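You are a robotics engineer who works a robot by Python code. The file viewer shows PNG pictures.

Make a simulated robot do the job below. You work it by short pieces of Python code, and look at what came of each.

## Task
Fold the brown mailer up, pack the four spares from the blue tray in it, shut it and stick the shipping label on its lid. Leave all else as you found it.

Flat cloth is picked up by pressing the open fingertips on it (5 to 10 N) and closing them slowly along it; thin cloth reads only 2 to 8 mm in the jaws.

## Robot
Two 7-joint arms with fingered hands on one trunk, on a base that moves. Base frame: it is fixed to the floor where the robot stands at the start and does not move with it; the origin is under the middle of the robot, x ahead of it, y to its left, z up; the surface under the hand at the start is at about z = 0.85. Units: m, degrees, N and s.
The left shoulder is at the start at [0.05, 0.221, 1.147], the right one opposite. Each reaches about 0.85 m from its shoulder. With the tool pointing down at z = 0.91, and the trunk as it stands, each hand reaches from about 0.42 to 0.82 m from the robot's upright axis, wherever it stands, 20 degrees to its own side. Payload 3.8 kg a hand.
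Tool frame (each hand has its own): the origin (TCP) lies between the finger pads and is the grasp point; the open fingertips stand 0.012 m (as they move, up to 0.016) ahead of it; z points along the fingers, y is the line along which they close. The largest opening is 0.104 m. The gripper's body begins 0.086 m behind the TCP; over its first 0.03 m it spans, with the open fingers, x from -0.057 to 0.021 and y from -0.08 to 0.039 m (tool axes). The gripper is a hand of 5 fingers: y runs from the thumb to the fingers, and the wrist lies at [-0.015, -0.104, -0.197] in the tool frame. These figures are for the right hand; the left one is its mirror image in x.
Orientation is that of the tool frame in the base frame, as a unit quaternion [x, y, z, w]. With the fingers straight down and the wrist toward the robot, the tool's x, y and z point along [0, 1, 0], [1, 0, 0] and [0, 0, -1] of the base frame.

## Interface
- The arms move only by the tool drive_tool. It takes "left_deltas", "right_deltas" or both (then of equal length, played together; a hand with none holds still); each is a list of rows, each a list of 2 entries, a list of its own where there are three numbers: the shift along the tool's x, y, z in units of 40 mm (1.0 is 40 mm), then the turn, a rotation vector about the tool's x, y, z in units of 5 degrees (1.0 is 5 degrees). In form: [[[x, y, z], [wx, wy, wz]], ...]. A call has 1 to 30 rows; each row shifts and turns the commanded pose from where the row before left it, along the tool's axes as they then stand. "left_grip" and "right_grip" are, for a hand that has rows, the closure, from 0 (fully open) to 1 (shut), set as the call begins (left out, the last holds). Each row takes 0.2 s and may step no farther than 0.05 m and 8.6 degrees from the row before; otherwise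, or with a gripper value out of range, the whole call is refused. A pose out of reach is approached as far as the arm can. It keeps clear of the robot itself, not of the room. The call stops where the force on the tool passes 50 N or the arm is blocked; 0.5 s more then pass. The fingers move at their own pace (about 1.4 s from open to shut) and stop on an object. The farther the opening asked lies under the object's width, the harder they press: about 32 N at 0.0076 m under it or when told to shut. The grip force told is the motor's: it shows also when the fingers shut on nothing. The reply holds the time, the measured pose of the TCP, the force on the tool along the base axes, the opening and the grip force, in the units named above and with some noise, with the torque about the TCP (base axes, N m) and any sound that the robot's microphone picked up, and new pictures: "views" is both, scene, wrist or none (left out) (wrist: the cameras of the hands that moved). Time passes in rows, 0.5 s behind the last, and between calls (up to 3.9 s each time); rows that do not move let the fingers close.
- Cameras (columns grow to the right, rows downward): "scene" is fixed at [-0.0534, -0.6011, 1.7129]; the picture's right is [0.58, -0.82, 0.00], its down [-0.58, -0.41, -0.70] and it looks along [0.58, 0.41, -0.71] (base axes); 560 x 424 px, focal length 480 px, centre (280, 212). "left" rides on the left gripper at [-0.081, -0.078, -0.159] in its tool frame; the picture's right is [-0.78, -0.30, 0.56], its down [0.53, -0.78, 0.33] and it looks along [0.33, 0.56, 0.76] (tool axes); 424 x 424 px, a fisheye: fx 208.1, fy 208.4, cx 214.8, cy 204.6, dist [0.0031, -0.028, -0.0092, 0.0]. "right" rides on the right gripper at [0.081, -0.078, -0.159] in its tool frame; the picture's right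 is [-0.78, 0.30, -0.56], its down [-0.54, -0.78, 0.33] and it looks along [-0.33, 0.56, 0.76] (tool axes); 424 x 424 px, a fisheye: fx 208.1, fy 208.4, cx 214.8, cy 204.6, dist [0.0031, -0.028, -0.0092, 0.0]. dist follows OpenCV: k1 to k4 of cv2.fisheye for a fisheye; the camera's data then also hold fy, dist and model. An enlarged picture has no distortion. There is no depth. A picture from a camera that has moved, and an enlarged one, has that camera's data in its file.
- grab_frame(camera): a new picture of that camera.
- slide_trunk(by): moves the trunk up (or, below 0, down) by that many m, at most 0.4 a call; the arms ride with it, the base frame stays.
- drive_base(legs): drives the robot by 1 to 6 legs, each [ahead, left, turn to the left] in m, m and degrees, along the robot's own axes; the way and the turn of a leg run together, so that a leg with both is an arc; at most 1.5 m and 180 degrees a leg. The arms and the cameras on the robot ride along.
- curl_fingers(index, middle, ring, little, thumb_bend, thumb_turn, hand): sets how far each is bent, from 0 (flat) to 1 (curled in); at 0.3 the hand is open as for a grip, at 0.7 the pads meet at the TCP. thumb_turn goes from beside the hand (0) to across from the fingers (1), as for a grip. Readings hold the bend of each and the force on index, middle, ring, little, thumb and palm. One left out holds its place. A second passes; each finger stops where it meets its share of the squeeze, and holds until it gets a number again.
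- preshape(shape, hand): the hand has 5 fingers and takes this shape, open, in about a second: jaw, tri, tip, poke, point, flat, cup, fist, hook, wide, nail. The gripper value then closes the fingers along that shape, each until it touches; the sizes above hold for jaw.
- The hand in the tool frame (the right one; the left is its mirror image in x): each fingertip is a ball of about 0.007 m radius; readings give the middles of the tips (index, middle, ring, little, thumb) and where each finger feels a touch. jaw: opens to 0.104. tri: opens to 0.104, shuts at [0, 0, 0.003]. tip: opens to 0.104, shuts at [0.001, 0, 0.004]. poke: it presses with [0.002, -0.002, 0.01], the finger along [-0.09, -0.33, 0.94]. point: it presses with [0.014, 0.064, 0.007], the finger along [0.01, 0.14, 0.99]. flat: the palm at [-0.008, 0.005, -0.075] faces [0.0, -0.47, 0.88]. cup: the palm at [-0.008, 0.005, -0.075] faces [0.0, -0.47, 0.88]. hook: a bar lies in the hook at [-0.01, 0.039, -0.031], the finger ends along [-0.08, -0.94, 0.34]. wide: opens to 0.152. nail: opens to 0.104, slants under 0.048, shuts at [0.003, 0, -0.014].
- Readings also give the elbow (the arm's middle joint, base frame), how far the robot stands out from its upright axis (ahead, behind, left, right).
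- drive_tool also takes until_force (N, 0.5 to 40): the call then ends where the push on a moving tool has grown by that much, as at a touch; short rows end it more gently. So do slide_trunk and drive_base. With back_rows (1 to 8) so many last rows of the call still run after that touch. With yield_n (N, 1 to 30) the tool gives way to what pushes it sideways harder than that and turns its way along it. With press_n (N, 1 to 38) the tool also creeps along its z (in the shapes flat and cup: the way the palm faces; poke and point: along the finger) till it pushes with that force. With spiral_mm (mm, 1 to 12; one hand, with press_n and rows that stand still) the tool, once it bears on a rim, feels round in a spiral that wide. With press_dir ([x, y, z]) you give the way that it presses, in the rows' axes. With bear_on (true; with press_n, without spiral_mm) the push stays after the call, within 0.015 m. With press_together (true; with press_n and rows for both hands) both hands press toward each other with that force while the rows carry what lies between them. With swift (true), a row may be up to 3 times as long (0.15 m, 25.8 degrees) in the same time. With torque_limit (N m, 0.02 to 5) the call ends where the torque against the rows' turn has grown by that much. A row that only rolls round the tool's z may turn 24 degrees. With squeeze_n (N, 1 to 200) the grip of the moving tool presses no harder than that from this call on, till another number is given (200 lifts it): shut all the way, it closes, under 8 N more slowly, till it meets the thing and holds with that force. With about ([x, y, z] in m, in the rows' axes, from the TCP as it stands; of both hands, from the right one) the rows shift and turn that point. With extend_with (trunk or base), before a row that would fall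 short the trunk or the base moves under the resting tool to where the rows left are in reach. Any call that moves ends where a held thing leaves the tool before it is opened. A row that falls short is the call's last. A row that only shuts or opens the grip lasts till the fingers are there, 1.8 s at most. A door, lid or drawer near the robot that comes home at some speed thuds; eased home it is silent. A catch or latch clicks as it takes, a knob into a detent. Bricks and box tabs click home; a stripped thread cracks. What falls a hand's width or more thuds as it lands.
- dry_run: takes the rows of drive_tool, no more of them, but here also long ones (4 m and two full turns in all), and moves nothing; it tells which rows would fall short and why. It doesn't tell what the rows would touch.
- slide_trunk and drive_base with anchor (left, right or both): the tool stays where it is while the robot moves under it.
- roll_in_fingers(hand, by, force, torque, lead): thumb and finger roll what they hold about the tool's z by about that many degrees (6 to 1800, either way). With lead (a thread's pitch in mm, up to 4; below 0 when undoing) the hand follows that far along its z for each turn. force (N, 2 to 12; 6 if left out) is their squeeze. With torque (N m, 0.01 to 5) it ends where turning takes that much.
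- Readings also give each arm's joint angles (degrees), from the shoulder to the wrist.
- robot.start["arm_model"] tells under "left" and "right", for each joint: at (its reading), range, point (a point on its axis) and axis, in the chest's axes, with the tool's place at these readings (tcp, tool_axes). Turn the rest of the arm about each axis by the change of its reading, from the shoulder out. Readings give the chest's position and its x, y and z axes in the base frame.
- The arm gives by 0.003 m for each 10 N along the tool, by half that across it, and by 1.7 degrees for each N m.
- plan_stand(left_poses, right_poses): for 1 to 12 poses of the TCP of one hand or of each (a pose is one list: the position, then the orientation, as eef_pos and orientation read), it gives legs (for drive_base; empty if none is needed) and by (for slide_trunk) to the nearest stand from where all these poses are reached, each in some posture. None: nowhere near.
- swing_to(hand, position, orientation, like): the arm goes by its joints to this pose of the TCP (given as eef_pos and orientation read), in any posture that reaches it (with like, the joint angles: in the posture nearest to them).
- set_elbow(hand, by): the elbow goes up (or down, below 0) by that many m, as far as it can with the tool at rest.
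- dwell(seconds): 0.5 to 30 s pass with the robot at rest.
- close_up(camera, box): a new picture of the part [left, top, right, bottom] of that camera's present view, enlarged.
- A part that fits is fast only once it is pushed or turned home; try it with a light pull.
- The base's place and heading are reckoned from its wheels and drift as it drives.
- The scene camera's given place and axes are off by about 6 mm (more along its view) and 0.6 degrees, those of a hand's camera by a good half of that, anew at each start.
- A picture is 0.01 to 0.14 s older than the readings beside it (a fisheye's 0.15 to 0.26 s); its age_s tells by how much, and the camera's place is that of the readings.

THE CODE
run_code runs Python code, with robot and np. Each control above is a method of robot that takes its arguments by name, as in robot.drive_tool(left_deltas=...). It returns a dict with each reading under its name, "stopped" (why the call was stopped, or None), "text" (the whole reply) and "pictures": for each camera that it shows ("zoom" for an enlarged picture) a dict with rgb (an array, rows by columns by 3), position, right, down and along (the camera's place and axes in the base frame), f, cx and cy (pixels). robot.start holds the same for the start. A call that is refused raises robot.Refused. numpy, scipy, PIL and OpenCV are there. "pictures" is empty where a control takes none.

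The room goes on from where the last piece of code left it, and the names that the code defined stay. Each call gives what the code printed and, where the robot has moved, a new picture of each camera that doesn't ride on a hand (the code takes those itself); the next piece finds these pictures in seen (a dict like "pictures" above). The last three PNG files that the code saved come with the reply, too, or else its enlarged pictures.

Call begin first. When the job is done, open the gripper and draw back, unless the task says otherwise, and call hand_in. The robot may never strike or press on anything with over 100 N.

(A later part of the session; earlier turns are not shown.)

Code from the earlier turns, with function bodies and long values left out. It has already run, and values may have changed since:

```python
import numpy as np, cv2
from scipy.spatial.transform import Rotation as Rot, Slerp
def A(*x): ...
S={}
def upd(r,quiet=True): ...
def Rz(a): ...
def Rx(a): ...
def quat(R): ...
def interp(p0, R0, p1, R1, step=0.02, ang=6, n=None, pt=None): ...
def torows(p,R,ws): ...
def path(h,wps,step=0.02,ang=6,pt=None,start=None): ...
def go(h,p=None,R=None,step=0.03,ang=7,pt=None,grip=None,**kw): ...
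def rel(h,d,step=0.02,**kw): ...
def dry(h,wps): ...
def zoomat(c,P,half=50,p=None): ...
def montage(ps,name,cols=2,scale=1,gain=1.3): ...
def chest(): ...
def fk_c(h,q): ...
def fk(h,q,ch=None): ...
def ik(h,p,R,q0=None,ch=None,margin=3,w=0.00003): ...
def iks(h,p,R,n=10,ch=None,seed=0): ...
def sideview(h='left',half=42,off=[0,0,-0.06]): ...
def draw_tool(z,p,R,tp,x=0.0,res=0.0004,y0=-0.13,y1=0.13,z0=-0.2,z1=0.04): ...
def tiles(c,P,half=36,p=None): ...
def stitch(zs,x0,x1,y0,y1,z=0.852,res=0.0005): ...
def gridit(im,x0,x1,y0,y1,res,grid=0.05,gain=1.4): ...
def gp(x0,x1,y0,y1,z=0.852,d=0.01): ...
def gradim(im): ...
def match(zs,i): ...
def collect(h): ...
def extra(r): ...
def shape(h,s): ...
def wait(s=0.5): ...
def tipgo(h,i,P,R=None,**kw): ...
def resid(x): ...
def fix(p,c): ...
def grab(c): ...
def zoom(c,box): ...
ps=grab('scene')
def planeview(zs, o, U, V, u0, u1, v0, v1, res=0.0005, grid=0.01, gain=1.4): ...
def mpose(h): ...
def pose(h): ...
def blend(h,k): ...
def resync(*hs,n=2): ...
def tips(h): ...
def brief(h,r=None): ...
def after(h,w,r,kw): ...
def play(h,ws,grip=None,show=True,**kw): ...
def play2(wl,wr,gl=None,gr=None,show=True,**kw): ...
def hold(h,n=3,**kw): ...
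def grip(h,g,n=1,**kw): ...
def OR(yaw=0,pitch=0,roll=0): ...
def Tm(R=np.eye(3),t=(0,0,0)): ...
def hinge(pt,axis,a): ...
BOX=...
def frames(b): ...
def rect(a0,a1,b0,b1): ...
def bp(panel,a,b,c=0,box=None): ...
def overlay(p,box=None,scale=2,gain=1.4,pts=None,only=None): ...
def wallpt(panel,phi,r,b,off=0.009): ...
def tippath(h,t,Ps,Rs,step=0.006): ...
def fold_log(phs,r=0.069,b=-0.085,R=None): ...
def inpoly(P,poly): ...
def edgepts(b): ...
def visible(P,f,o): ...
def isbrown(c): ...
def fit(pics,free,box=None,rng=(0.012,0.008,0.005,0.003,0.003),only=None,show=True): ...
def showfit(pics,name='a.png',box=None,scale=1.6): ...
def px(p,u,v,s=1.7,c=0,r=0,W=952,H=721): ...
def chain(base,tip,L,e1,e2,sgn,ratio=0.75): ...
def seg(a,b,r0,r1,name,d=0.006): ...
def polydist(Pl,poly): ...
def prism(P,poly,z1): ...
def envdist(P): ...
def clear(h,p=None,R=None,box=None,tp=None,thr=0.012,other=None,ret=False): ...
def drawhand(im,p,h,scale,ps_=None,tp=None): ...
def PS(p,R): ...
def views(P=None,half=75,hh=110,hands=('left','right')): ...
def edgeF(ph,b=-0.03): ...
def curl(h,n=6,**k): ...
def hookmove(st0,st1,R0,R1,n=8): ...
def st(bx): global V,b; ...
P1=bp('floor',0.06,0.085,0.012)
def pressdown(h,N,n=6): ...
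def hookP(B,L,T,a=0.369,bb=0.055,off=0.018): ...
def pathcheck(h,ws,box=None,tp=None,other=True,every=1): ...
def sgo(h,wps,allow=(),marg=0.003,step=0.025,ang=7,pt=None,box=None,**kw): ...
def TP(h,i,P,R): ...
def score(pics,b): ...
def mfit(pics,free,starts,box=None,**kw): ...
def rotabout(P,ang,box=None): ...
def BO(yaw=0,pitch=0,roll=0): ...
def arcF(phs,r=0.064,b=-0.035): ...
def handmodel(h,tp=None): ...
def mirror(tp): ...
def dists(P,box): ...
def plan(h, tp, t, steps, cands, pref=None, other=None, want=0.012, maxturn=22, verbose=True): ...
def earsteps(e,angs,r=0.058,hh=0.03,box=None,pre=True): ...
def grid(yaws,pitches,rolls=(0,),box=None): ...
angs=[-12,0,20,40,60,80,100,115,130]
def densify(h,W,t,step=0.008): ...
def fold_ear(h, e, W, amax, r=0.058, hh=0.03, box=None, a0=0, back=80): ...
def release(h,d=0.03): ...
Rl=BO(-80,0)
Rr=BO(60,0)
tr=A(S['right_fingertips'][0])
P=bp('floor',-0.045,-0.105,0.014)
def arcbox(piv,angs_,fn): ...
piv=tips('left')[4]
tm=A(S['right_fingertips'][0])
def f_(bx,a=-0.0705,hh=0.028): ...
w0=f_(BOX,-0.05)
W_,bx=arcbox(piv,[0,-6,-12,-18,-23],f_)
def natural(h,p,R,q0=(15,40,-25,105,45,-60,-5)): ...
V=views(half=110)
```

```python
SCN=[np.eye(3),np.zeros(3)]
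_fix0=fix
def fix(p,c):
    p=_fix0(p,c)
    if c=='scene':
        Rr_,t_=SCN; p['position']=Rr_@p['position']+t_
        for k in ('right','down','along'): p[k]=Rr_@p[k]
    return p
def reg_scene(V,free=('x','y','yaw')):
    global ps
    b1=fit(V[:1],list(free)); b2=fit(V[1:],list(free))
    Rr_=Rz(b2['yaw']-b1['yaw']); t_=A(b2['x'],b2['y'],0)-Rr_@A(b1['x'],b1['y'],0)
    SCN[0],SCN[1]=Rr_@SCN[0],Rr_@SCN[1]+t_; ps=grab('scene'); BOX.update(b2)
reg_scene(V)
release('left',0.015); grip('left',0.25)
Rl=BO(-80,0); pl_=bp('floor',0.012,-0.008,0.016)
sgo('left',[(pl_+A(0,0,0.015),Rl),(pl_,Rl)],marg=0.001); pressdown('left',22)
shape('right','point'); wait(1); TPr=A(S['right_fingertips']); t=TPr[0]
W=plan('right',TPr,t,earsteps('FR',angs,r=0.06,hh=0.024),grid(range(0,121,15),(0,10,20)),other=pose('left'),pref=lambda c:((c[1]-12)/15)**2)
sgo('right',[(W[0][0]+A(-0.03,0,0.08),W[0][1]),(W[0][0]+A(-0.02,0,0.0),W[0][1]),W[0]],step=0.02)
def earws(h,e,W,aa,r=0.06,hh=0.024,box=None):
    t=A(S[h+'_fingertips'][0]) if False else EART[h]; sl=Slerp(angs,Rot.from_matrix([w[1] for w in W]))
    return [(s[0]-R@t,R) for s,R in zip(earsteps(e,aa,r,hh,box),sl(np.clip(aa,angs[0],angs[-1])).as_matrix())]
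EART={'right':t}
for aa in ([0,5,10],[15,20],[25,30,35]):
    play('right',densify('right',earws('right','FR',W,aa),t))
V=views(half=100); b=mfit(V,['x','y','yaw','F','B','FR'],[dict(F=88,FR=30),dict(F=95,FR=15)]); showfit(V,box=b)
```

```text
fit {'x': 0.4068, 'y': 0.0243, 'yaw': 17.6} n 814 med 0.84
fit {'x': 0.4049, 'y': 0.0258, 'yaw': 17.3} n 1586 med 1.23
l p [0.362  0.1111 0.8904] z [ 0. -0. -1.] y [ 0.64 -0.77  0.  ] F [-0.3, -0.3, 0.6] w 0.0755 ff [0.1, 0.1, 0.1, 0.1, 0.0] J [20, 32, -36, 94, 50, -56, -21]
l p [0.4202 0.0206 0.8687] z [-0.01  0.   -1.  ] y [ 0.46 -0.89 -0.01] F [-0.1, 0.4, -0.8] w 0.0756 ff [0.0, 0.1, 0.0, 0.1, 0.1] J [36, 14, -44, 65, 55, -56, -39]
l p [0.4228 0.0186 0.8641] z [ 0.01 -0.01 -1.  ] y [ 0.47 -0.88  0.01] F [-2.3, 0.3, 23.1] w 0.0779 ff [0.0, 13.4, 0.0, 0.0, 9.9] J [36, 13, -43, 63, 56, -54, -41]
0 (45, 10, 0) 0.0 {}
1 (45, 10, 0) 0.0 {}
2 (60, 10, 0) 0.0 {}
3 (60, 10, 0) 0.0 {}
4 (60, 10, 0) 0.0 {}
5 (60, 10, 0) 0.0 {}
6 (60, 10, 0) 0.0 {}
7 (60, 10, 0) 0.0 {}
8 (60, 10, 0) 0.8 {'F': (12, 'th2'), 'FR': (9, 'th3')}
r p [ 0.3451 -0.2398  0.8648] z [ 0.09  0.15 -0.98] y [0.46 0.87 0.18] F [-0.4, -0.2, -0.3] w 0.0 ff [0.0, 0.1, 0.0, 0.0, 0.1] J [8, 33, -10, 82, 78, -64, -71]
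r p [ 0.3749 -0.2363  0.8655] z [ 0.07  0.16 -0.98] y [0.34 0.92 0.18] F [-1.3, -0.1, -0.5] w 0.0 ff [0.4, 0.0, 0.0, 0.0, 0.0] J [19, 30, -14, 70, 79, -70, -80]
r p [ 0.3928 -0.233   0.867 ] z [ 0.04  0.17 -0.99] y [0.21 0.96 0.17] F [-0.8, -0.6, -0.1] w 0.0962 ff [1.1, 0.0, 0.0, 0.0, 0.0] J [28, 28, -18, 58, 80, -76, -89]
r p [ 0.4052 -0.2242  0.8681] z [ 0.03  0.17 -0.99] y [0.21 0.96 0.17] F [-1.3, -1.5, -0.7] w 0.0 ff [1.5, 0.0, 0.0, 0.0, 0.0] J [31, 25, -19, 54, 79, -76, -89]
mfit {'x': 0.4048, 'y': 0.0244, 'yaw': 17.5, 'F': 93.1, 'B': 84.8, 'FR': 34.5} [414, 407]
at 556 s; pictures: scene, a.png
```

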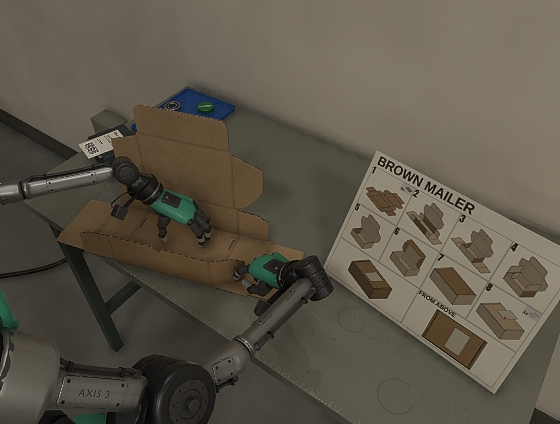

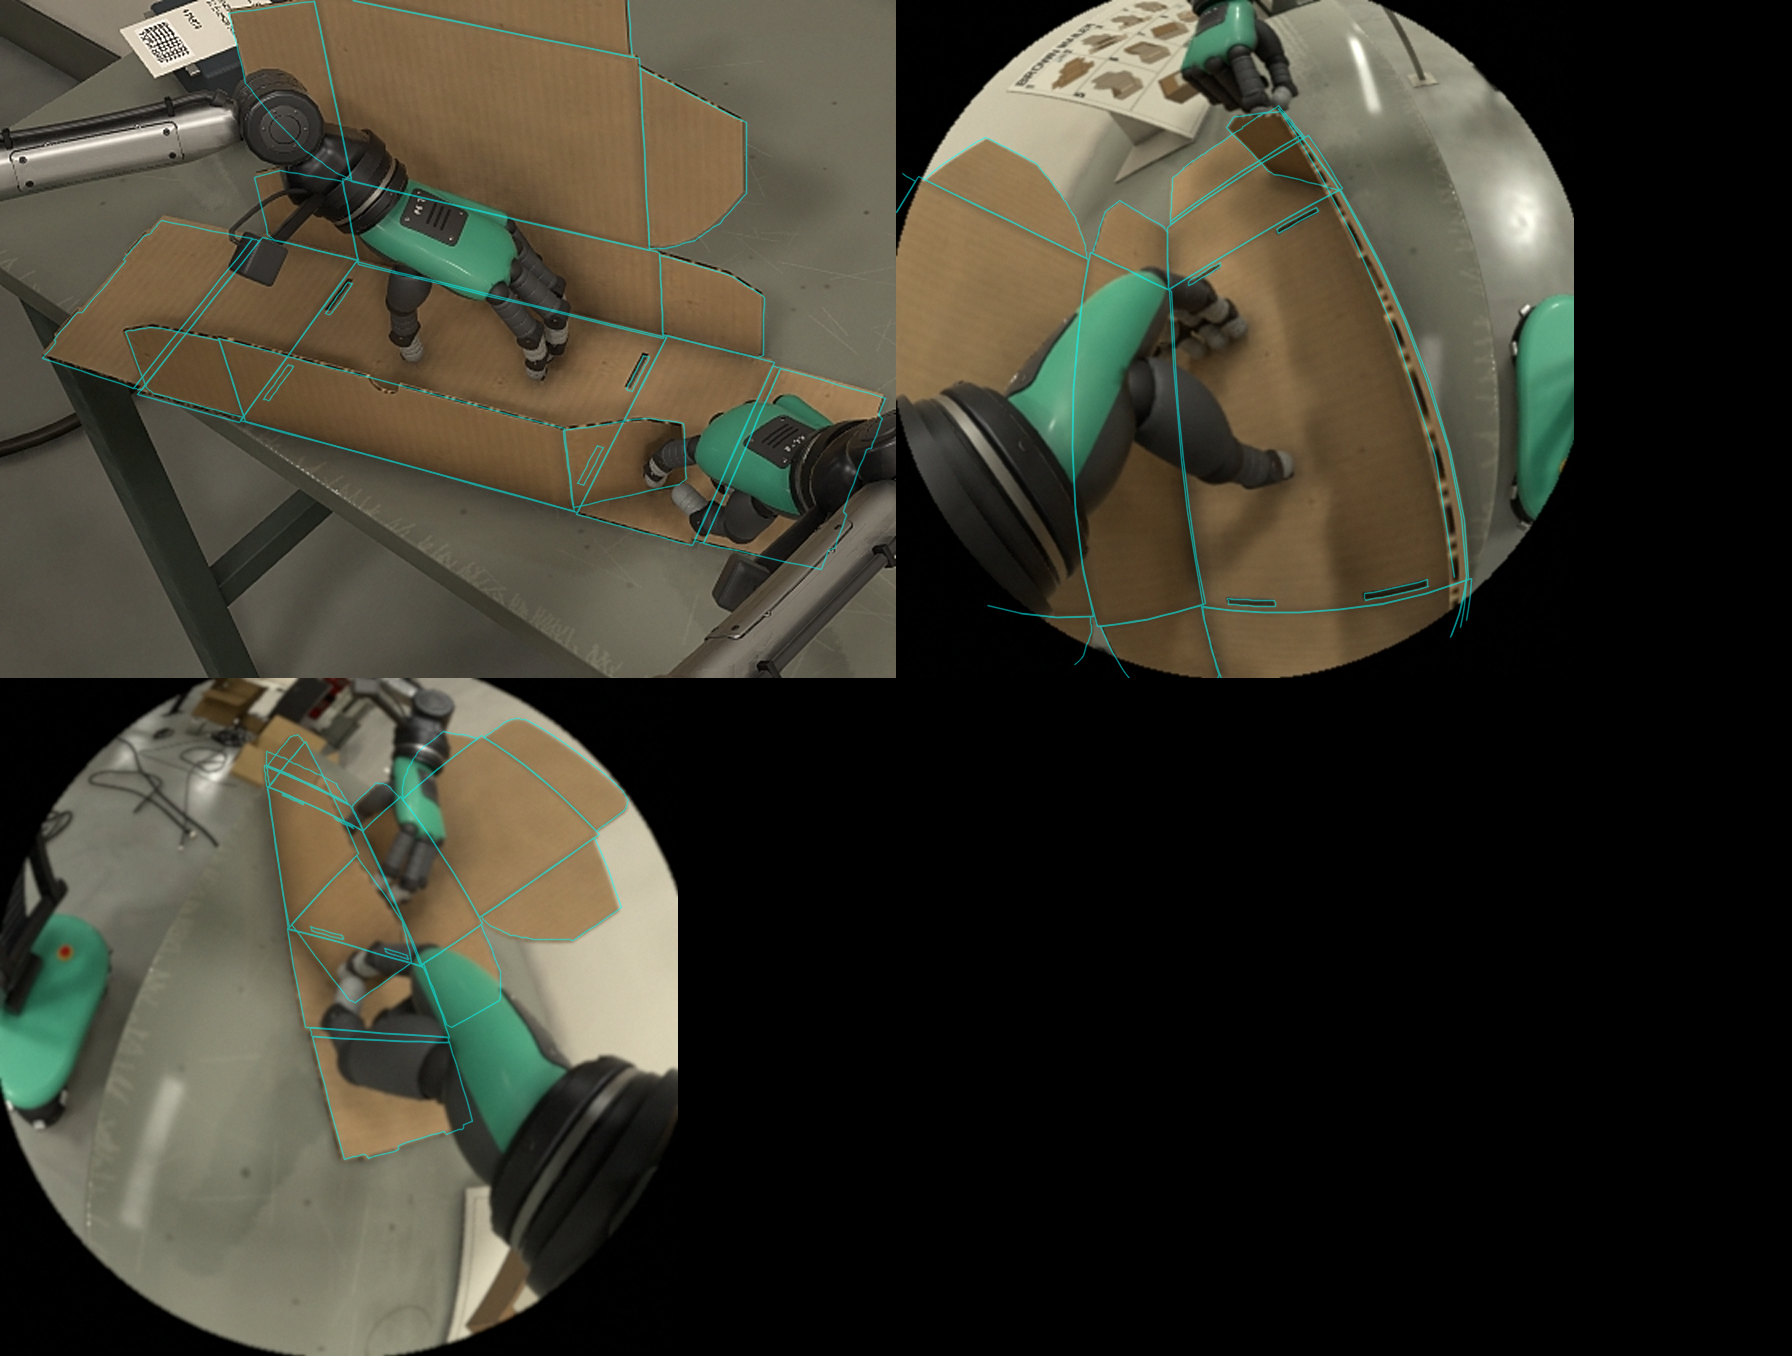

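```python
def guarded(h,wsf,chunks,t,fmax=4.5):
    for aa in chunks:
        play(h,densify(h,wsf(aa),t),show=False); f=np.linalg.norm(S[h+'_force']); ff=max(S[h+'_finger forces'])
        print('   ',aa[-1],'F',S[h+'_force'],'ff',S[h+'_finger forces'],'J',np.round(S[h+'_joint angles']).astype(int).tolist())
        if ff>fmax or f>fmax+2: print('GUARD'); return False
    return True
BOX.update(b); bx=dict(BOX); bx.update(F=91,FR=0)
ok=guarded('right',lambda aa:earws('right','FR',W,aa,box=bx),[[42,50],[58,66],[74,82],[90,98,106],[114,122,130]],t)
V=views(half=100); b=mfit(V,['x','y','yaw','F','B','FR'],[dict(F=88,FR=128),dict(F=80,FR=120)]); showfit(V,box=b)
if ok:
    play('right',densify('right',earws('right','FR',W,[120,110,100,90,80,70],box=bx),t))
    V=views(half=100); BOX.update(mfit(V,['x','y','yaw','F','B','FR'],[dict(F=88,FR=90),dict(F=84,FR=82),dict(F=88,FR=98)])); showfit(V,'b.png')
```

```text
50 F [-0.5, -1.0, 0.9] ff [1.7, 0.1, 0.1, 0.1, 0.1, 0.0] J [34, 23, -20, 49, 78, -75, -90]
    66 F [-0.2, -1.6, -0.4] ff [1.4, 0.0, 0.0, 0.0, 0.1, 0.0] J [35, 21, -20, 48, 77, -74, -89]
    82 F [0.5, -1.4, 0.0] ff [0.5, 0.0, 0.0, 0.0, 0.1, 0.1] J [35, 20, -21, 49, 76, -73, -88]
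    106 F [0.2, -1.6, -0.3] ff [0.8, 0.0, 0.0, 0.0, 0.0, 0.1] J [33, 19, -22, 53, 75, -71, -84]
    130 F [0.4, -1.2, 0.0] ff [1.1, 0.0, 0.0, 0.0, 0.0, 0.1] J [29, 19, -22, 61, 73, -70, -80]
mfit {'x': 0.4047, 'y': 0.0252, 'yaw': 17.5, 'F': 90.8, 'B': 84.9, 'FR': 130.6} [421, 421]
r p [ 0.4234 -0.191   0.8655] z [ 0.03  0.17 -0.99] y [0.22 0.96 0.17] F [0.4, -0.3, -0.4] w 0.0959 ff [0.1, 0.0, 0.1, 0.0, 0.0] J [35, 21, -20, 48, 76, -74, -89]
mfit {'x': 0.4049, 'y': 0.0247, 'yaw': 17.5, 'F': 91.0, 'B': 84.9, 'FR': 87.5} [430, 430, 430]
at 566 s; pictures: scene, a.png, b.png
```

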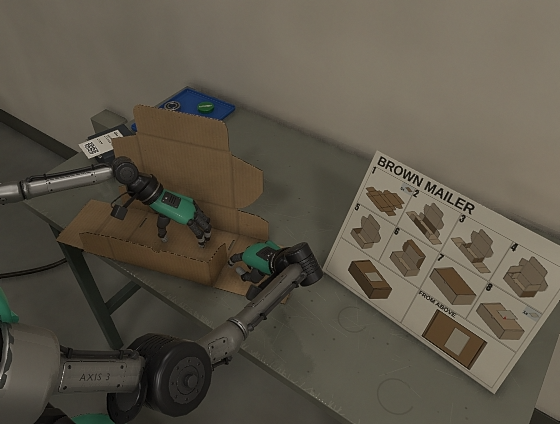

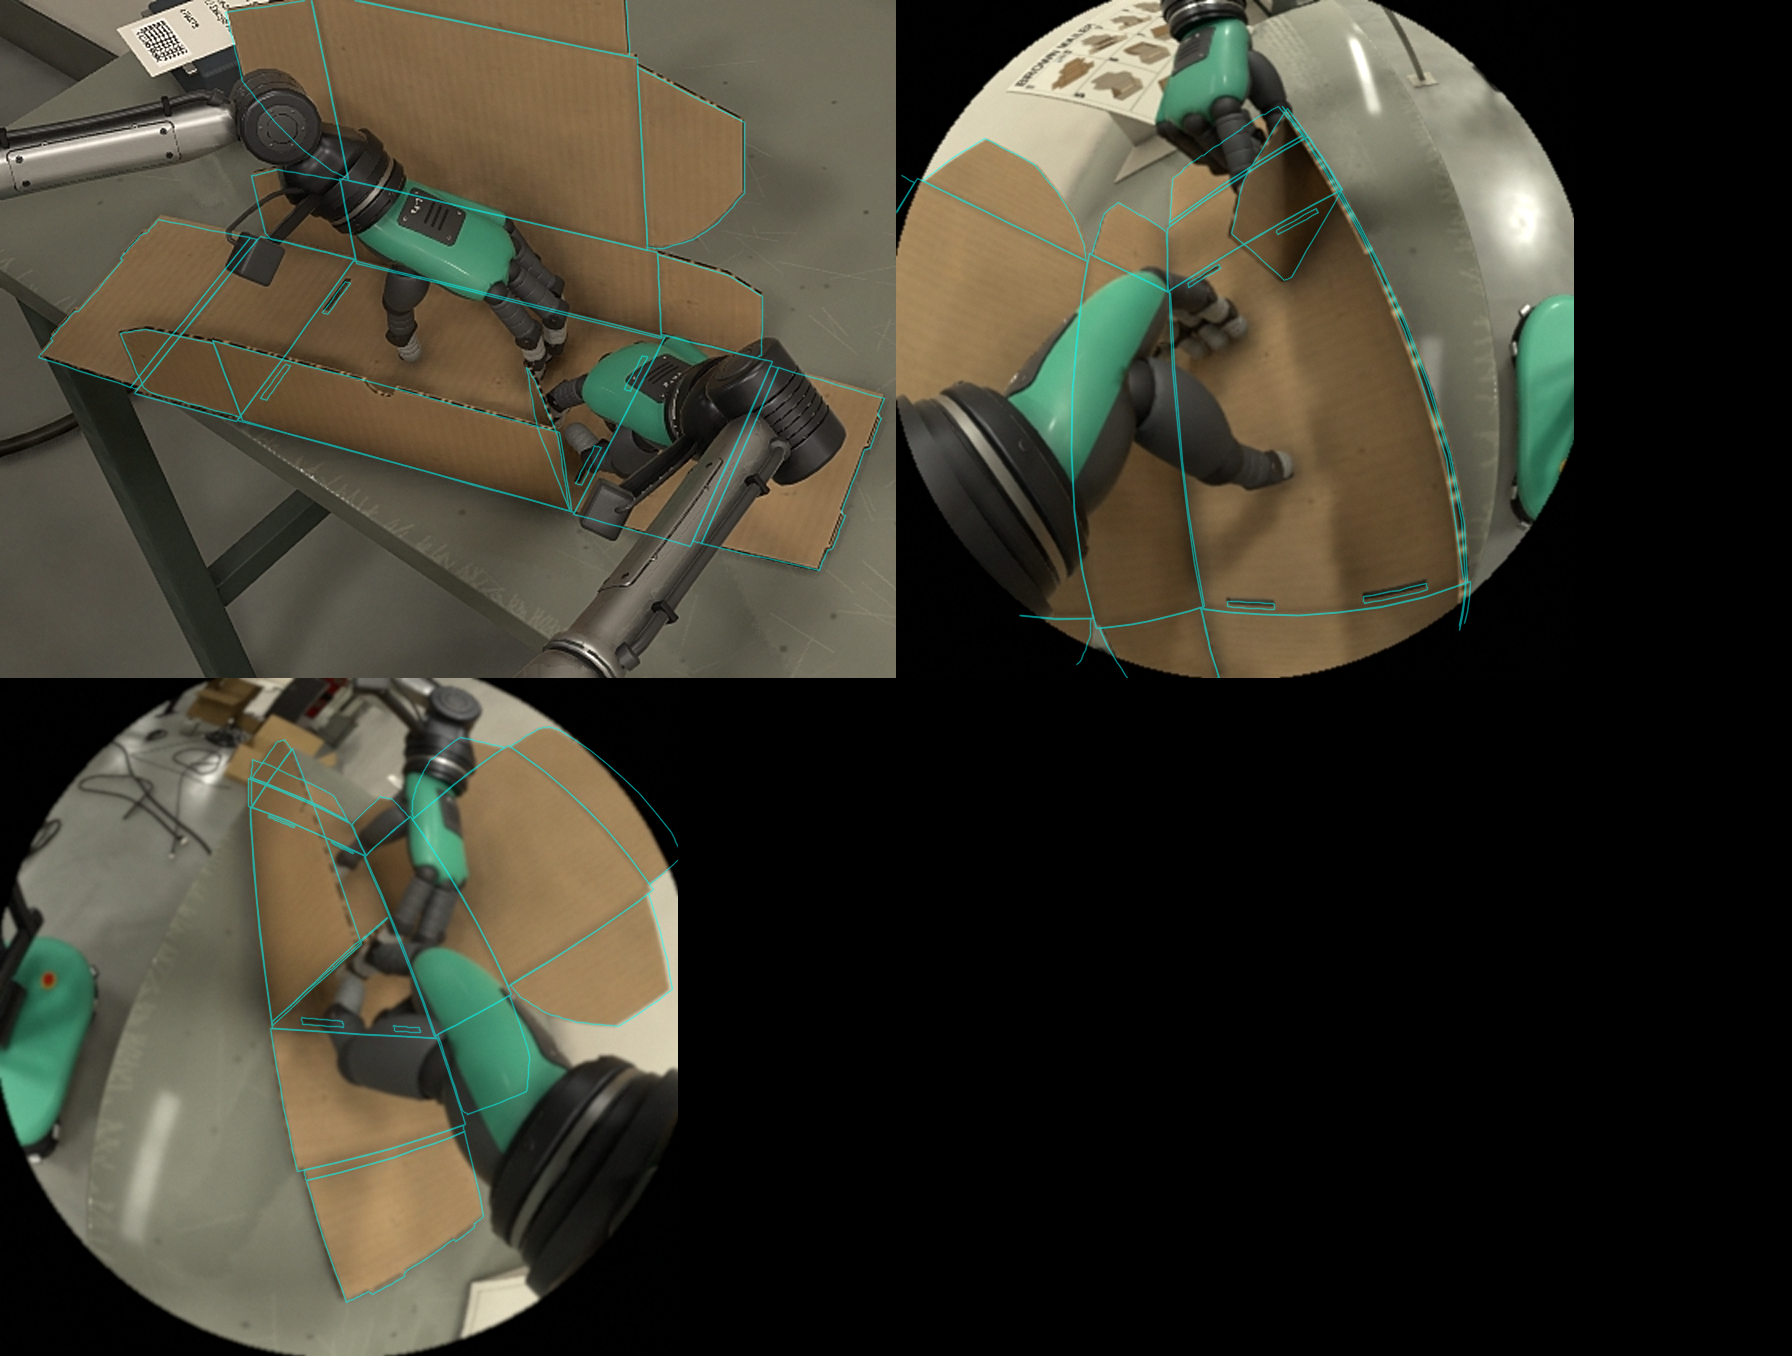

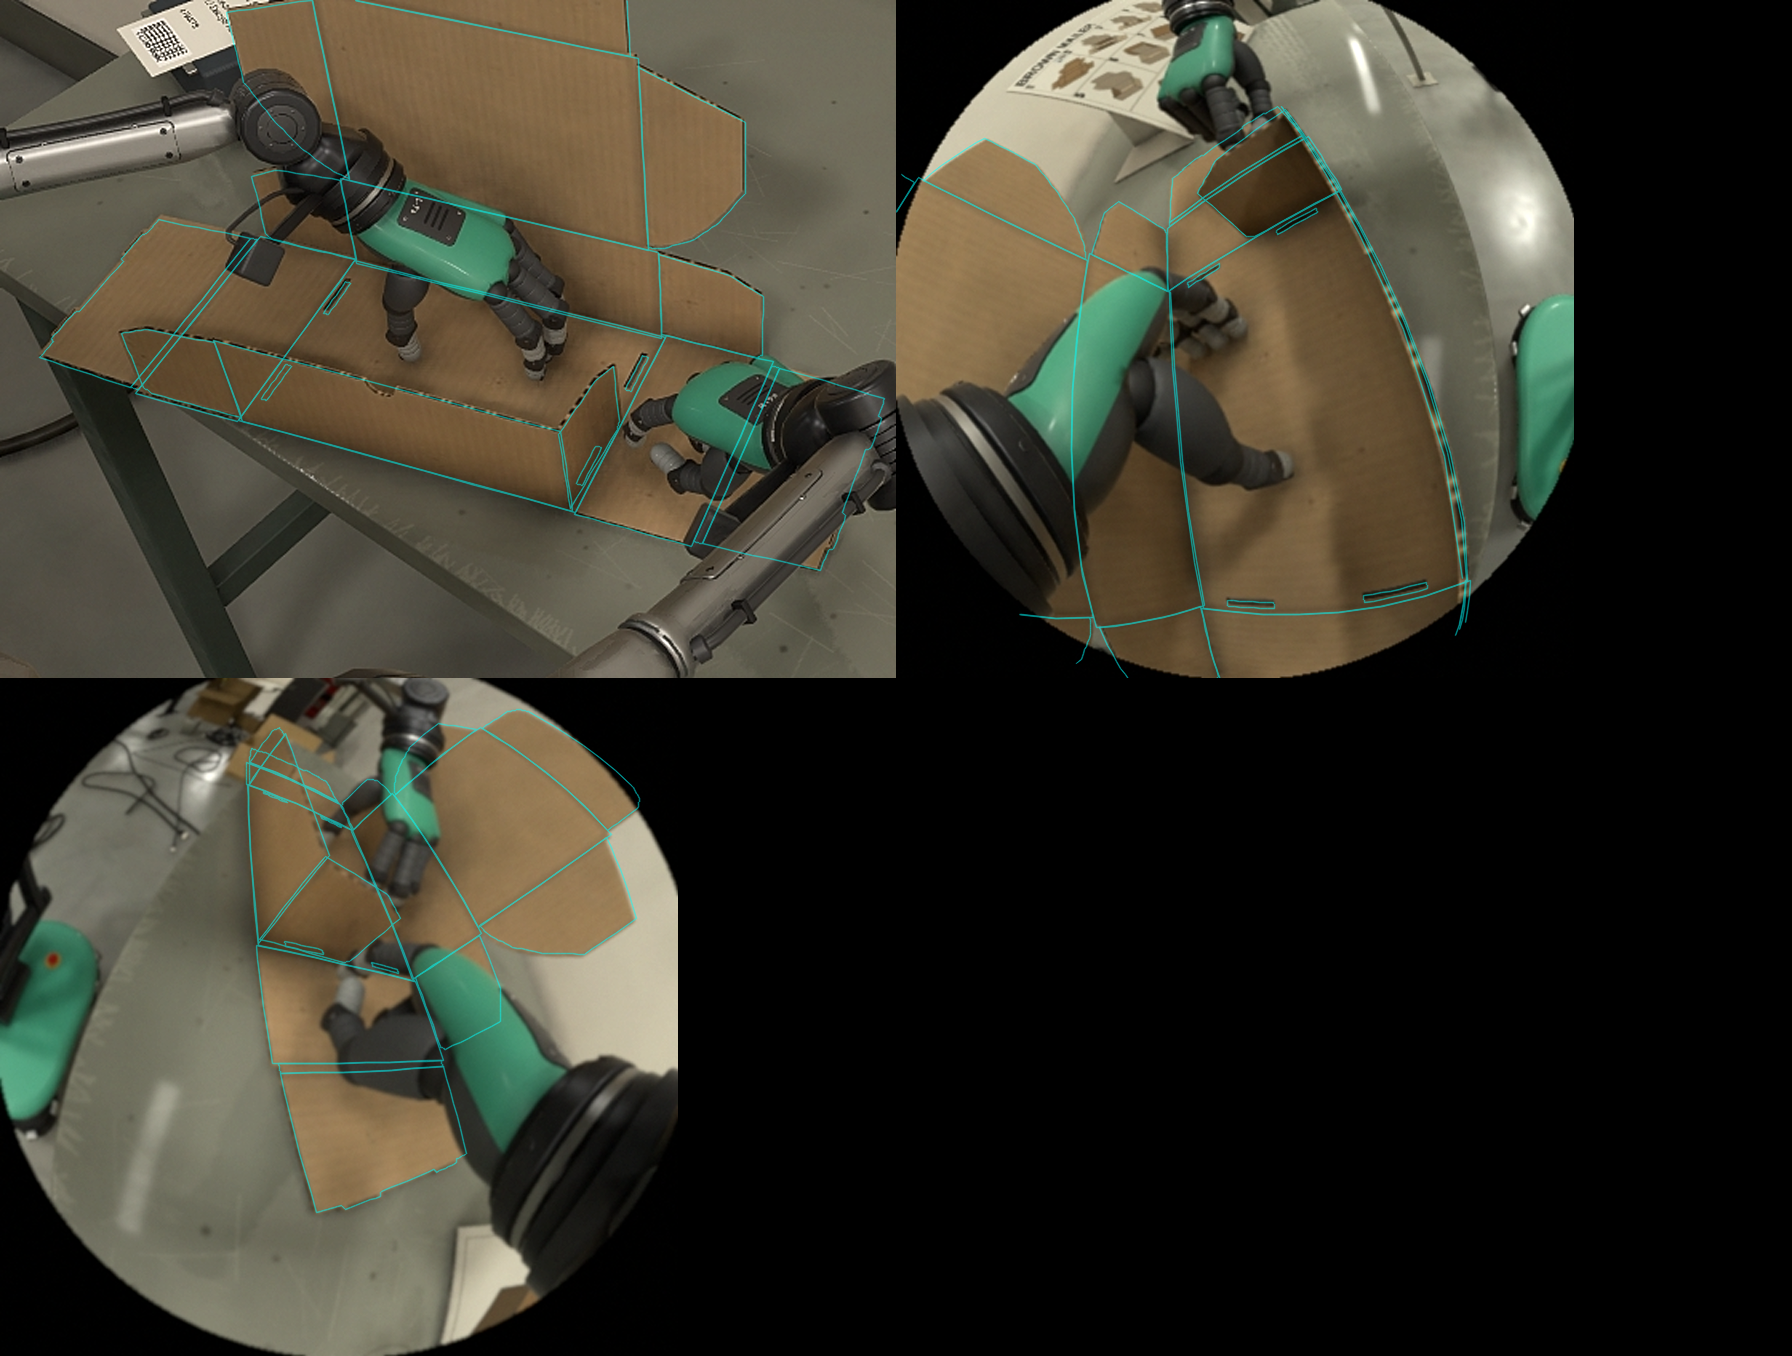

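```python
play('right',densify('right',earws('right','FR',W,[80,90,100,110,120,128,135],box=bx),t))
play('right',densify('right',earws('right','FR',W,[125,115,105,95,85,72],box=bx),t))
V=views(half=100); BOX.update(mfit(V,['x','y','yaw','F','B','FR'],[dict(FR=90),dict(FR=98)]))
W=plan('right',TPr,t,earsteps('BR',angs,r=0.063,hh=0.024),grid(range(30,121,10),(0,10,20,30),(-15,0,15)),other=pose('left'),pref=lambda c:((c[1]-15)/20)**2+(c[2]/25)**2)
print(dry('right',W))
```

```text
r p [ 0.399  -0.131   0.8643] z [ 0.04  0.17 -0.99] y [0.21 0.96 0.17] F [0.9, -0.3, 0.4] w 0.0 ff [1.2, 0.0, 0.0, 0.0, 0.1] J [28, 19, -22, 62, 73, -70, -79]
r p [ 0.4263 -0.1915  0.8624] z [ 0.04  0.17 -0.98] y [0.21 0.96 0.17] F [0.4, -1.0, -0.3] w 0.096 ff [0.0, 0.0, 0.1, 0.0, 0.1] J [36, 20, -20, 47, 76, -74, -90]
mfit {'x': 0.4055, 'y': 0.0249, 'yaw': 17.5, 'F': 90.6, 'B': 85.1, 'FR': 95.1} [435, 435]
0 (30, 20, -15) 8.9 {'BR': (0, 'idx1')}
1 (30, 10, -15) 5.6 {'BR': (3, 'idx2')}
2 (30, 20, -15) 5.7 {'BR': (3, 'idx2')}
3 (30, 20, 0) 3.0 {'BR': (5, 'idx2')}
4 (40, 20, 0) 0.1 {}
5 (40, 20, 0) 0.1 {}
6 (60, 20, -15) 0.4 {'FR': (11, 'idx2')}
7 (70, 10, -15) 3.5 {'FR': (5, 'idx1'), 'other': (26, 'idx3')}
8 (70, 10, -15) 15.5 {'FR': (2, 'th3'), 'other': (11, 'idx3')}
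every row is in reach
right fingertips at the last pose, as now bent (base frame): [[0.459, -0.049, 0.88], [0.464, -0.129, 0.928], [0.477, -0.133, 0.937], [0.487, -0.136, 0.944], [0.447, -0.086, 0.899]]
at 572 s; pictures: scene, 713_zoom.png
```

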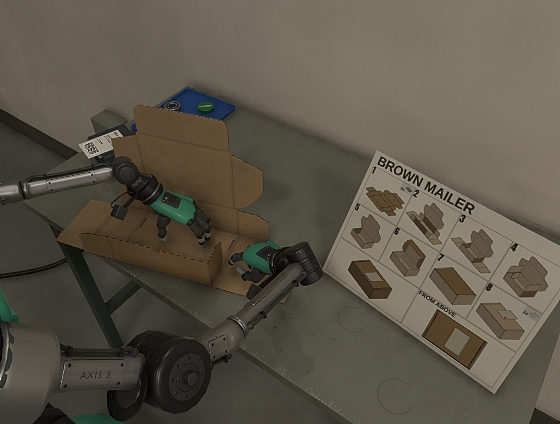

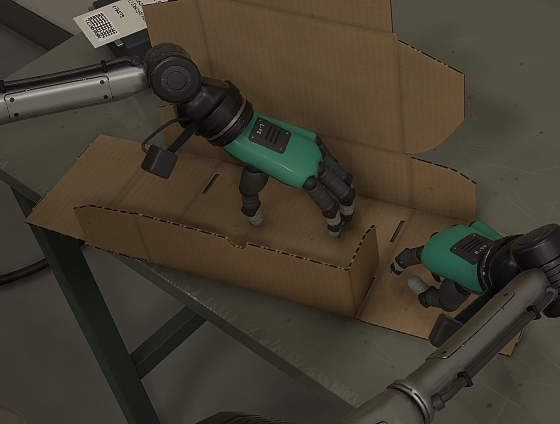

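```python
sgo('right',[(pose('right')[0]+Rz(BOX['yaw'])@A(-0.01,-0.03,0.0),None),(pose('right')[0]+Rz(BOX['yaw'])@A(-0.03,-0.03,0.12),None)])
release('left',0.0)
sgo('left',[(pose('left')[0]+A(0,0,0.1),None),(bp('floor',-0.03,0.26,0.13),BO(-60,10))],marg=0.001)
shape('left','point'); shape('right','jaw'); grip('right',0.25)
Rr=BO(80,0); pr_=bp('floor',0.010,0.0,0.016)
sgo('right',[(pr_+A(0,0,0.11),Rr),(pr_+A(0,0,0.015),Rr),(pr_,Rr)],marg=0.001); pressdown('right',22)
V=views(half=110); BOX.update(fit(V,['x','y','yaw','F','B','FR','L']))
TPl=A(S['left_fingertips']); tl=TPl[0]; EART['left']=tl
W=plan('left',TPl,tl,earsteps('BL',angs,r=0.06,hh=0.024),grid(range(-120,-29,10),(0,10,20,30),(-15,0,15)),other=pose('right'),pref=lambda c:((c[1]-15)/20)**2+(c[2]/20)**2)
print(dry('left',W))
```

```text
r p [ 0.4084 -0.2271  0.9823] z [ 0.04  0.17 -0.98] y [0.21 0.96 0.17] F [0.4, 0.1, 0.9] w 0.096 ff [0.1, 0.1, 0.0, 0.0, 0.1] J [31, 32, -16, 73, 80, -84, -73]
l p [0.2973 0.2613 0.984 ] z [ 0.13 -0.11 -0.98] y [ 0.73 -0.66  0.17] F [0.7, 0.6, 0.5] w 0.0778 ff [0.0, 0.1, 0.0, 0.0, 0.1] J [-17, 61, 0, 118, 76, -43, -27]
r p [ 0.4077 -0.2256  0.9813] z [ 0.04  0.17 -0.99] y [0.21 0.96 0.17] F [0.6, -1.0, 0.2] w 0.0775 ff [0.0, 0.0, 0.0, 0.0, 0.1] J [31, 32, -16, 74, 80, -84, -72]
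r p [0.4162 0.0284 0.8692] z [ 0. -0. -1.] y [-0.13  0.99 -0.  ] F [1.1, 0.3, 0.2] w 0.0775 ff [0.0, 0.0, 0.0, 0.1, 0.1] J [52, -4, -42, 29, 69, -69, -86]
r p [0.419  0.0312 0.8648] z [ 0.01  0.01 -1.  ] y [-0.13  0.99  0.01] F [-4.6, -0.6, 21.7] w 0.0774 ff [0.1, 12.9, 0.0, 0.1, 9.3] J [55, -8, -41, 19, 70, -67, -92]
fit {'x': 0.4062, 'y': 0.026, 'yaw': 17.6, 'F': 90.2, 'B': 85.1, 'FR': 96.1, 'L': 1.1} n 2274 med 0.87
0 (-80, 10, 0) 1.5 {'disp': (25, 'lit3'), 'BL': (8, 'idx1')}
1 (-70, 0, -15) 4.9 {'disp': (27, 'palm'), 'BL': (5, 'idx1')}
2 (-70, 10, -15) 0.8 {'BL': (10, 'idx1')}
3 (-80, 20, 0) 0.1 {}
4 (-80, 20, 0) 0.1 {}
5 (-80, 20, 0) 0.1 {}
6 (-80, 20, 0) 0.1 {}
7 (-80, 20, 0) 0.1 {}
8 (-80, 20, 0) 2.0 {'other': (21, 'idx3')}
every row is in reach
left fingertips at the last pose, as now bent (base frame): [[0.409, 0.122, 0.879], [0.39, 0.208, 0.909], [0.401, 0.219, 0.912], [0.411, 0.226, 0.917], [0.387, 0.155, 0.893]]
at 590 s; pictures: scene, 728_zoom.png
```

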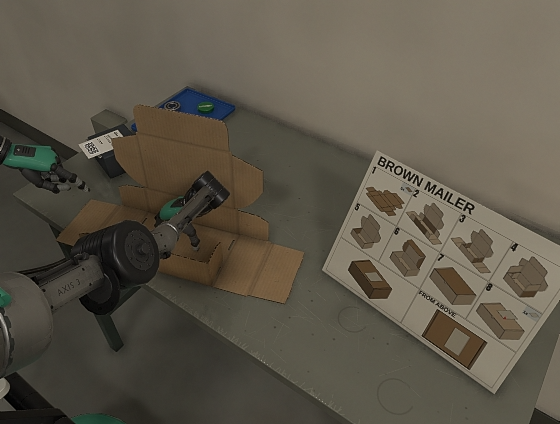

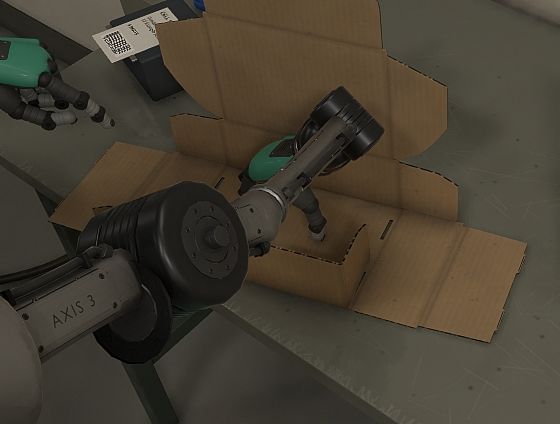

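```python
import inspect
V=views()
showfit(V,'a.png',scale=1.6)
print(BOX); brief('left'); brief('right')
print(clear('left'))
```

```text
{'x': 0.4061521485685441, 'y': 0.025982999842144555, 'yaw': 17.575815710596356, 'z': 0.8525, 'pitch': 0, 'roll': 0, 'F': 90.15927875974734, 'B': 85.1156379876906, 'L': 1.0860112433484976, 'T': 1, 'FL': 0, 'FR': 96.13822116897363, 'BL': 0, 'BR': 0, 'SL': 0, 'SR': 0, 'PL': 0, 'PR': 0, 'IL': 0, 'IR': 0, 'DL': 0, 'DR': 0}
l p [0.2943 0.2614 0.9853] z [ 0.13 -0.11 -0.99] y [ 0.73 -0.66  0.17] F [-0.4, 0.4, 0.3] w 0.0001 ff [0.0, 0.0, 0.1, 0.0, 0.1] J [-17, 61, 0, 118, 75, -43, -26]
r p [0.419  0.0312 0.8648] z [ 0.01  0.01 -1.  ] y [-0.13  0.99  0.01] F [-4.6, -0.6, 21.7] w 0.0774 ff [0.1, 12.9, 0.0, 0.1, 9.3] J [55, -8, -41, 19, 70, -67, -92]
at 590 s; pictures: a.png
```

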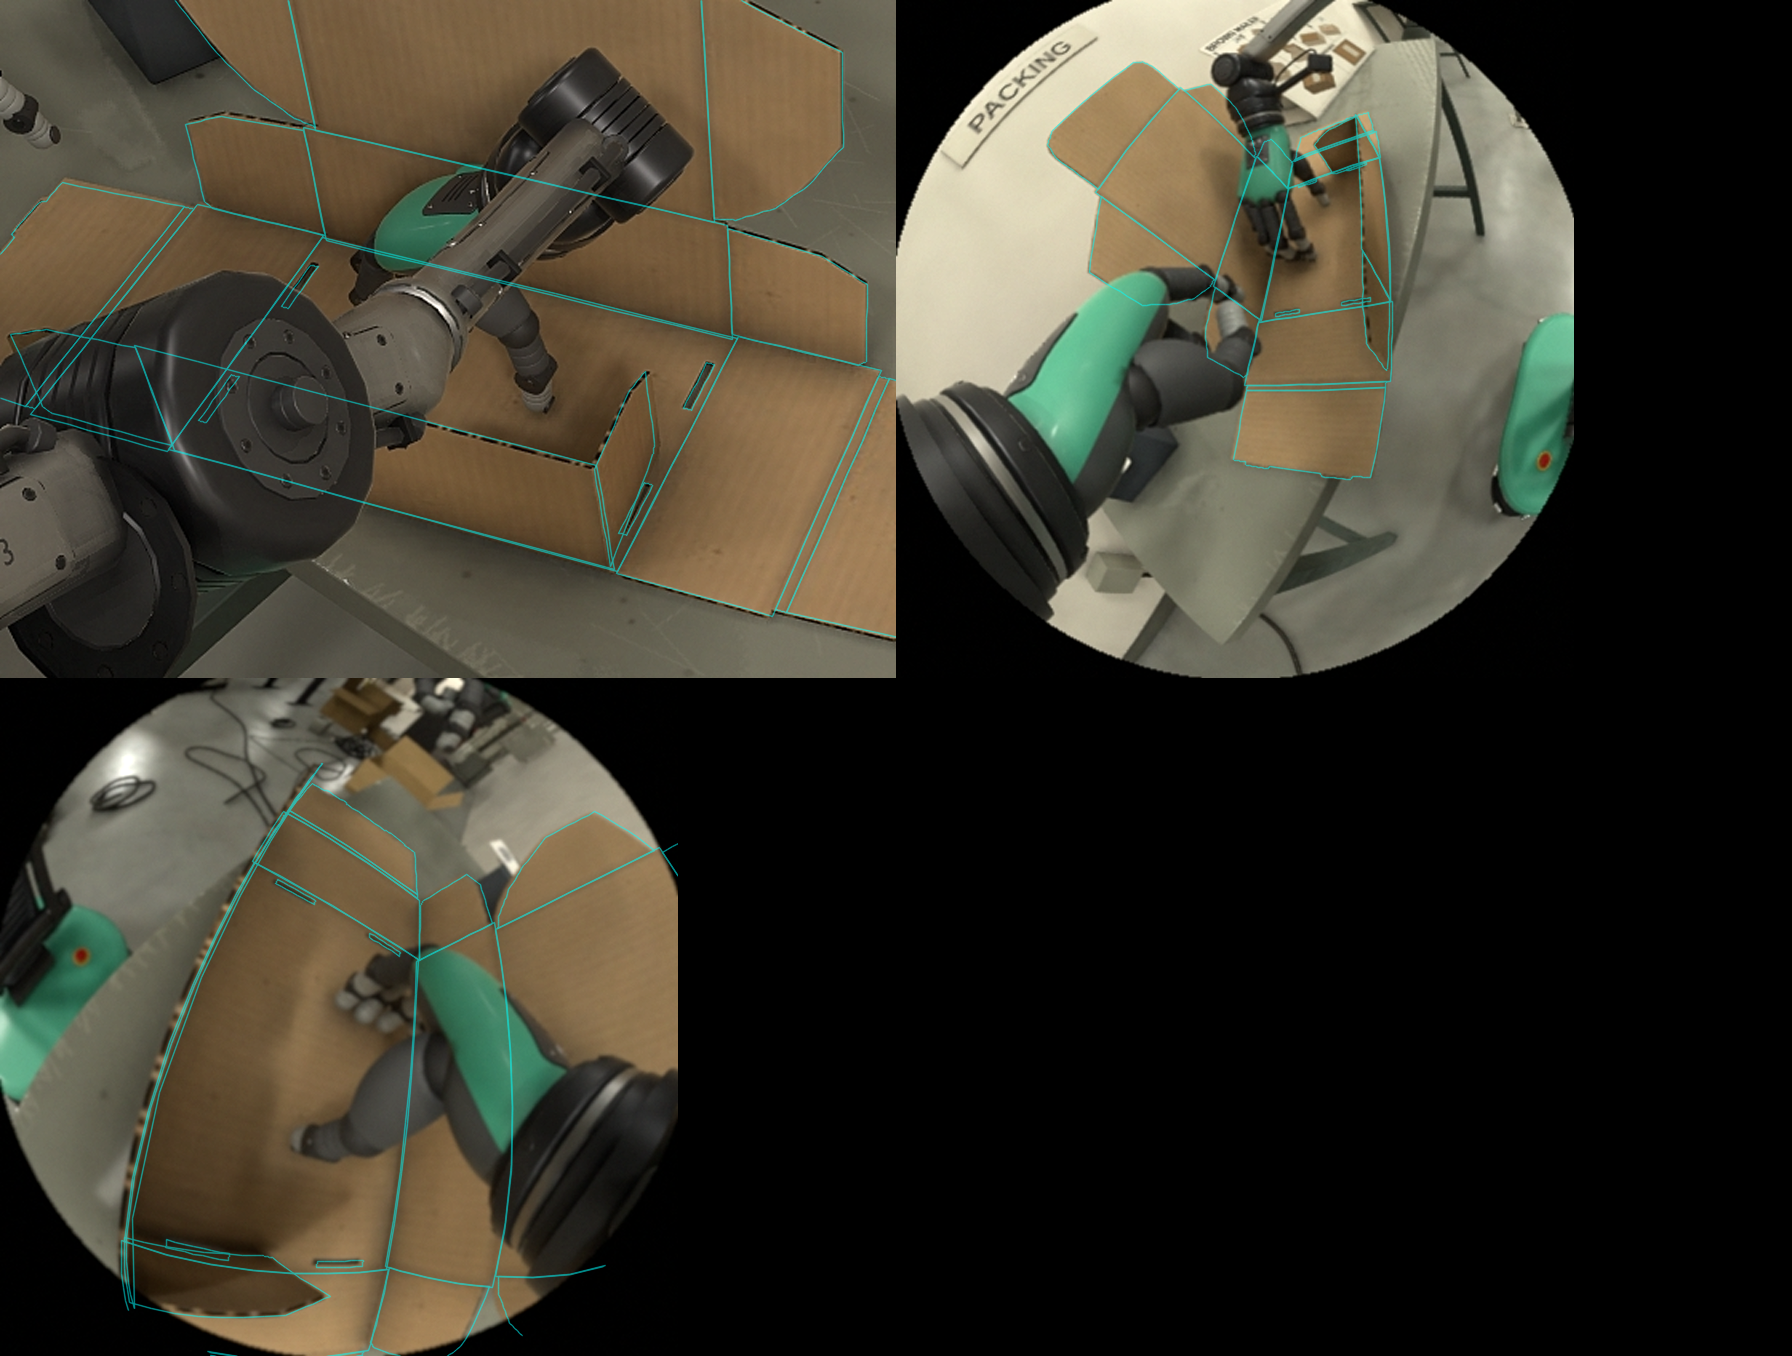

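```python
h='left'
p0,R0=W[0]
pre=p0+Rz(BOX['yaw'])@A(-0.01,0.045,0.0)
for wp in [[(pre+A(-0.05,0.0,0.08),R0),(pre+A(0,0,0.02),R0),(p0+A(0,0,0.005),R0),(p0,R0)]]:
    ws=path(h,wp,0.02,7); best=pathcheck(h,ws,None)
    print({n:(round(v[0]*1000),v[1],v[2]) for n,v in best.items() if v[0]<0.04},len(ws))
print(clear(h,p0,R0,other=pose('right')))
print(dry(h,wp))
```

```text
{'disp': (14, 'lit2', 8), 'table': (17, 'idx3', 12), 'BL': (7, 'idx2', 10), 'SL': (22, 'idx3', 12), 'PL': (32, 'idx3', 10), 'IL': (31, 'th2', 12)} 13
disp:lit3 25,lit2 28,palm 29 | BL:idx1 8,idx2 8,th3 10,idx3 11
every row is in reach
left fingertips at the last pose, as now bent (base frame): [[0.449, 0.229, 0.873], [0.433, 0.31, 0.917], [0.445, 0.32, 0.922], [0.455, 0.326, 0.926], [0.428, 0.259, 0.894]]
at 590 s; pictures: scene
```

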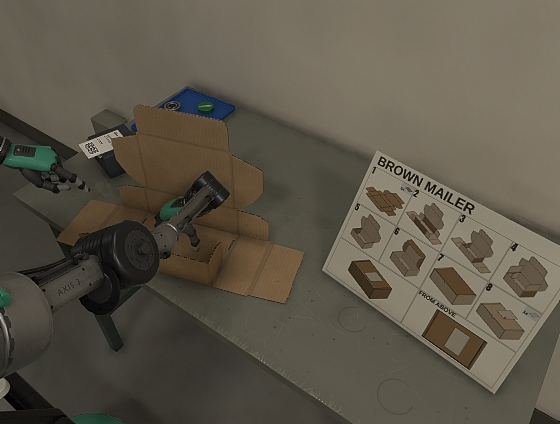

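```python
for off,dz in [(0.03,0.02),(0.025,0.03),(0.035,0.04),(0.03,0.05)]:
    pre=p0+Rz(BOX['yaw'])@A(-0.01,off,0.0)
    wp=[(pre+A(-0.05,0.0,0.08),R0),(pre+A(-0.04,0,dz),R0),(pre+A(0,0,dz),R0),(p0+A(0,0,0.008),R0),(p0,R0)]
    ws=path(h,wp,0.01,7); best=pathcheck(h,ws,None)
    print(off,dz,{n:(round(v[0]*1000),v[1],v[2]) for n,v in best.items() if v[0]<0.03},len(ws))
```

```text
0.03 0.02 {'disp': (21, 'lit2', 20), 'table': (17, 'idx3', 25), 'BL': (4, 'idx3', 21), 'SL': (22, 'idx3', 25)} 26
0.025 0.03 {'disp': (25, 'lit3', 24), 'table': (17, 'idx3', 24), 'BL': (1, 'idx3', 18), 'SL': (22, 'idx3', 24)} 25
0.035 0.04 {'disp': (24, 'lit2', 20), 'table': (17, 'idx3', 24), 'BL': (4, 'idx3', 20), 'SL': (22, 'idx3', 24)} 25
0.03 0.05 {'disp': (25, 'lit3', 24), 'table': (17, 'idx3', 24), 'BL': (3, 'idx3', 19), 'SL': (22, 'idx3', 24)} 25
at 590 s; pictures: none, as the robot has not moved
```

```python
pre=p0+Rz(BOX['yaw'])@A(-0.008,0.036,0.0); dz=0.04
wp=[(pre+A(-0.05,0.0,0.08),R0),(pre+A(-0.04,0,dz),R0),(pre+A(0,0,dz),R0),(p0+A(0,0,0.008),R0),(p0,R0)]
sgo(h,wp,step=0.015)
bx=dict(BOX)
ok=guarded(h,lambda aa: earws(h,'BL',W,aa,box=bx),[[0,10,20],[30,40,50,60],[70,80,90,100],[110,120,130]],tl)
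V=views(); b2=dict(BOX); b2['BL']=128; showfit(V,'a.png',box=b2)
```

```text
l p [0.4316 0.2905 0.8626] z [ 0.08 -0.15 -0.98] y [ 0.46 -0.87  0.17] F [0.7, -0.4, -0.1] w 0.0001 ff [0.1, 0.0, 0.1, 0.0, 0.0] J [33, 32, -23, 48, 88, -65, -86]
    20 F [1.0, -0.1, 0.2] ff [1.0, 0.1, 0.0, 0.0, 0.0, 0.0] J [28, 34, -21, 52, 91, -69, -71]
    60 F [0.7, 0.2, -0.8] ff [1.0, 0.0, 0.0, 0.0, 0.0, 0.1] J [14, 34, -16, 67, 97, -60, -87]
    100 F [-0.4, -0.2, -0.9] ff [0.7, 0.0, 0.0, 0.0, 0.0, 0.0] J [14, 32, -18, 72, 93, -57, -82]
    130 F [-1.0, 0.2, 0.4] ff [1.0, 0.0, 0.0, 0.0, 0.0, 0.0] J [18, 29, -20, 68, 91, -56, -81]
at 602 s; pictures: scene, a.png
```

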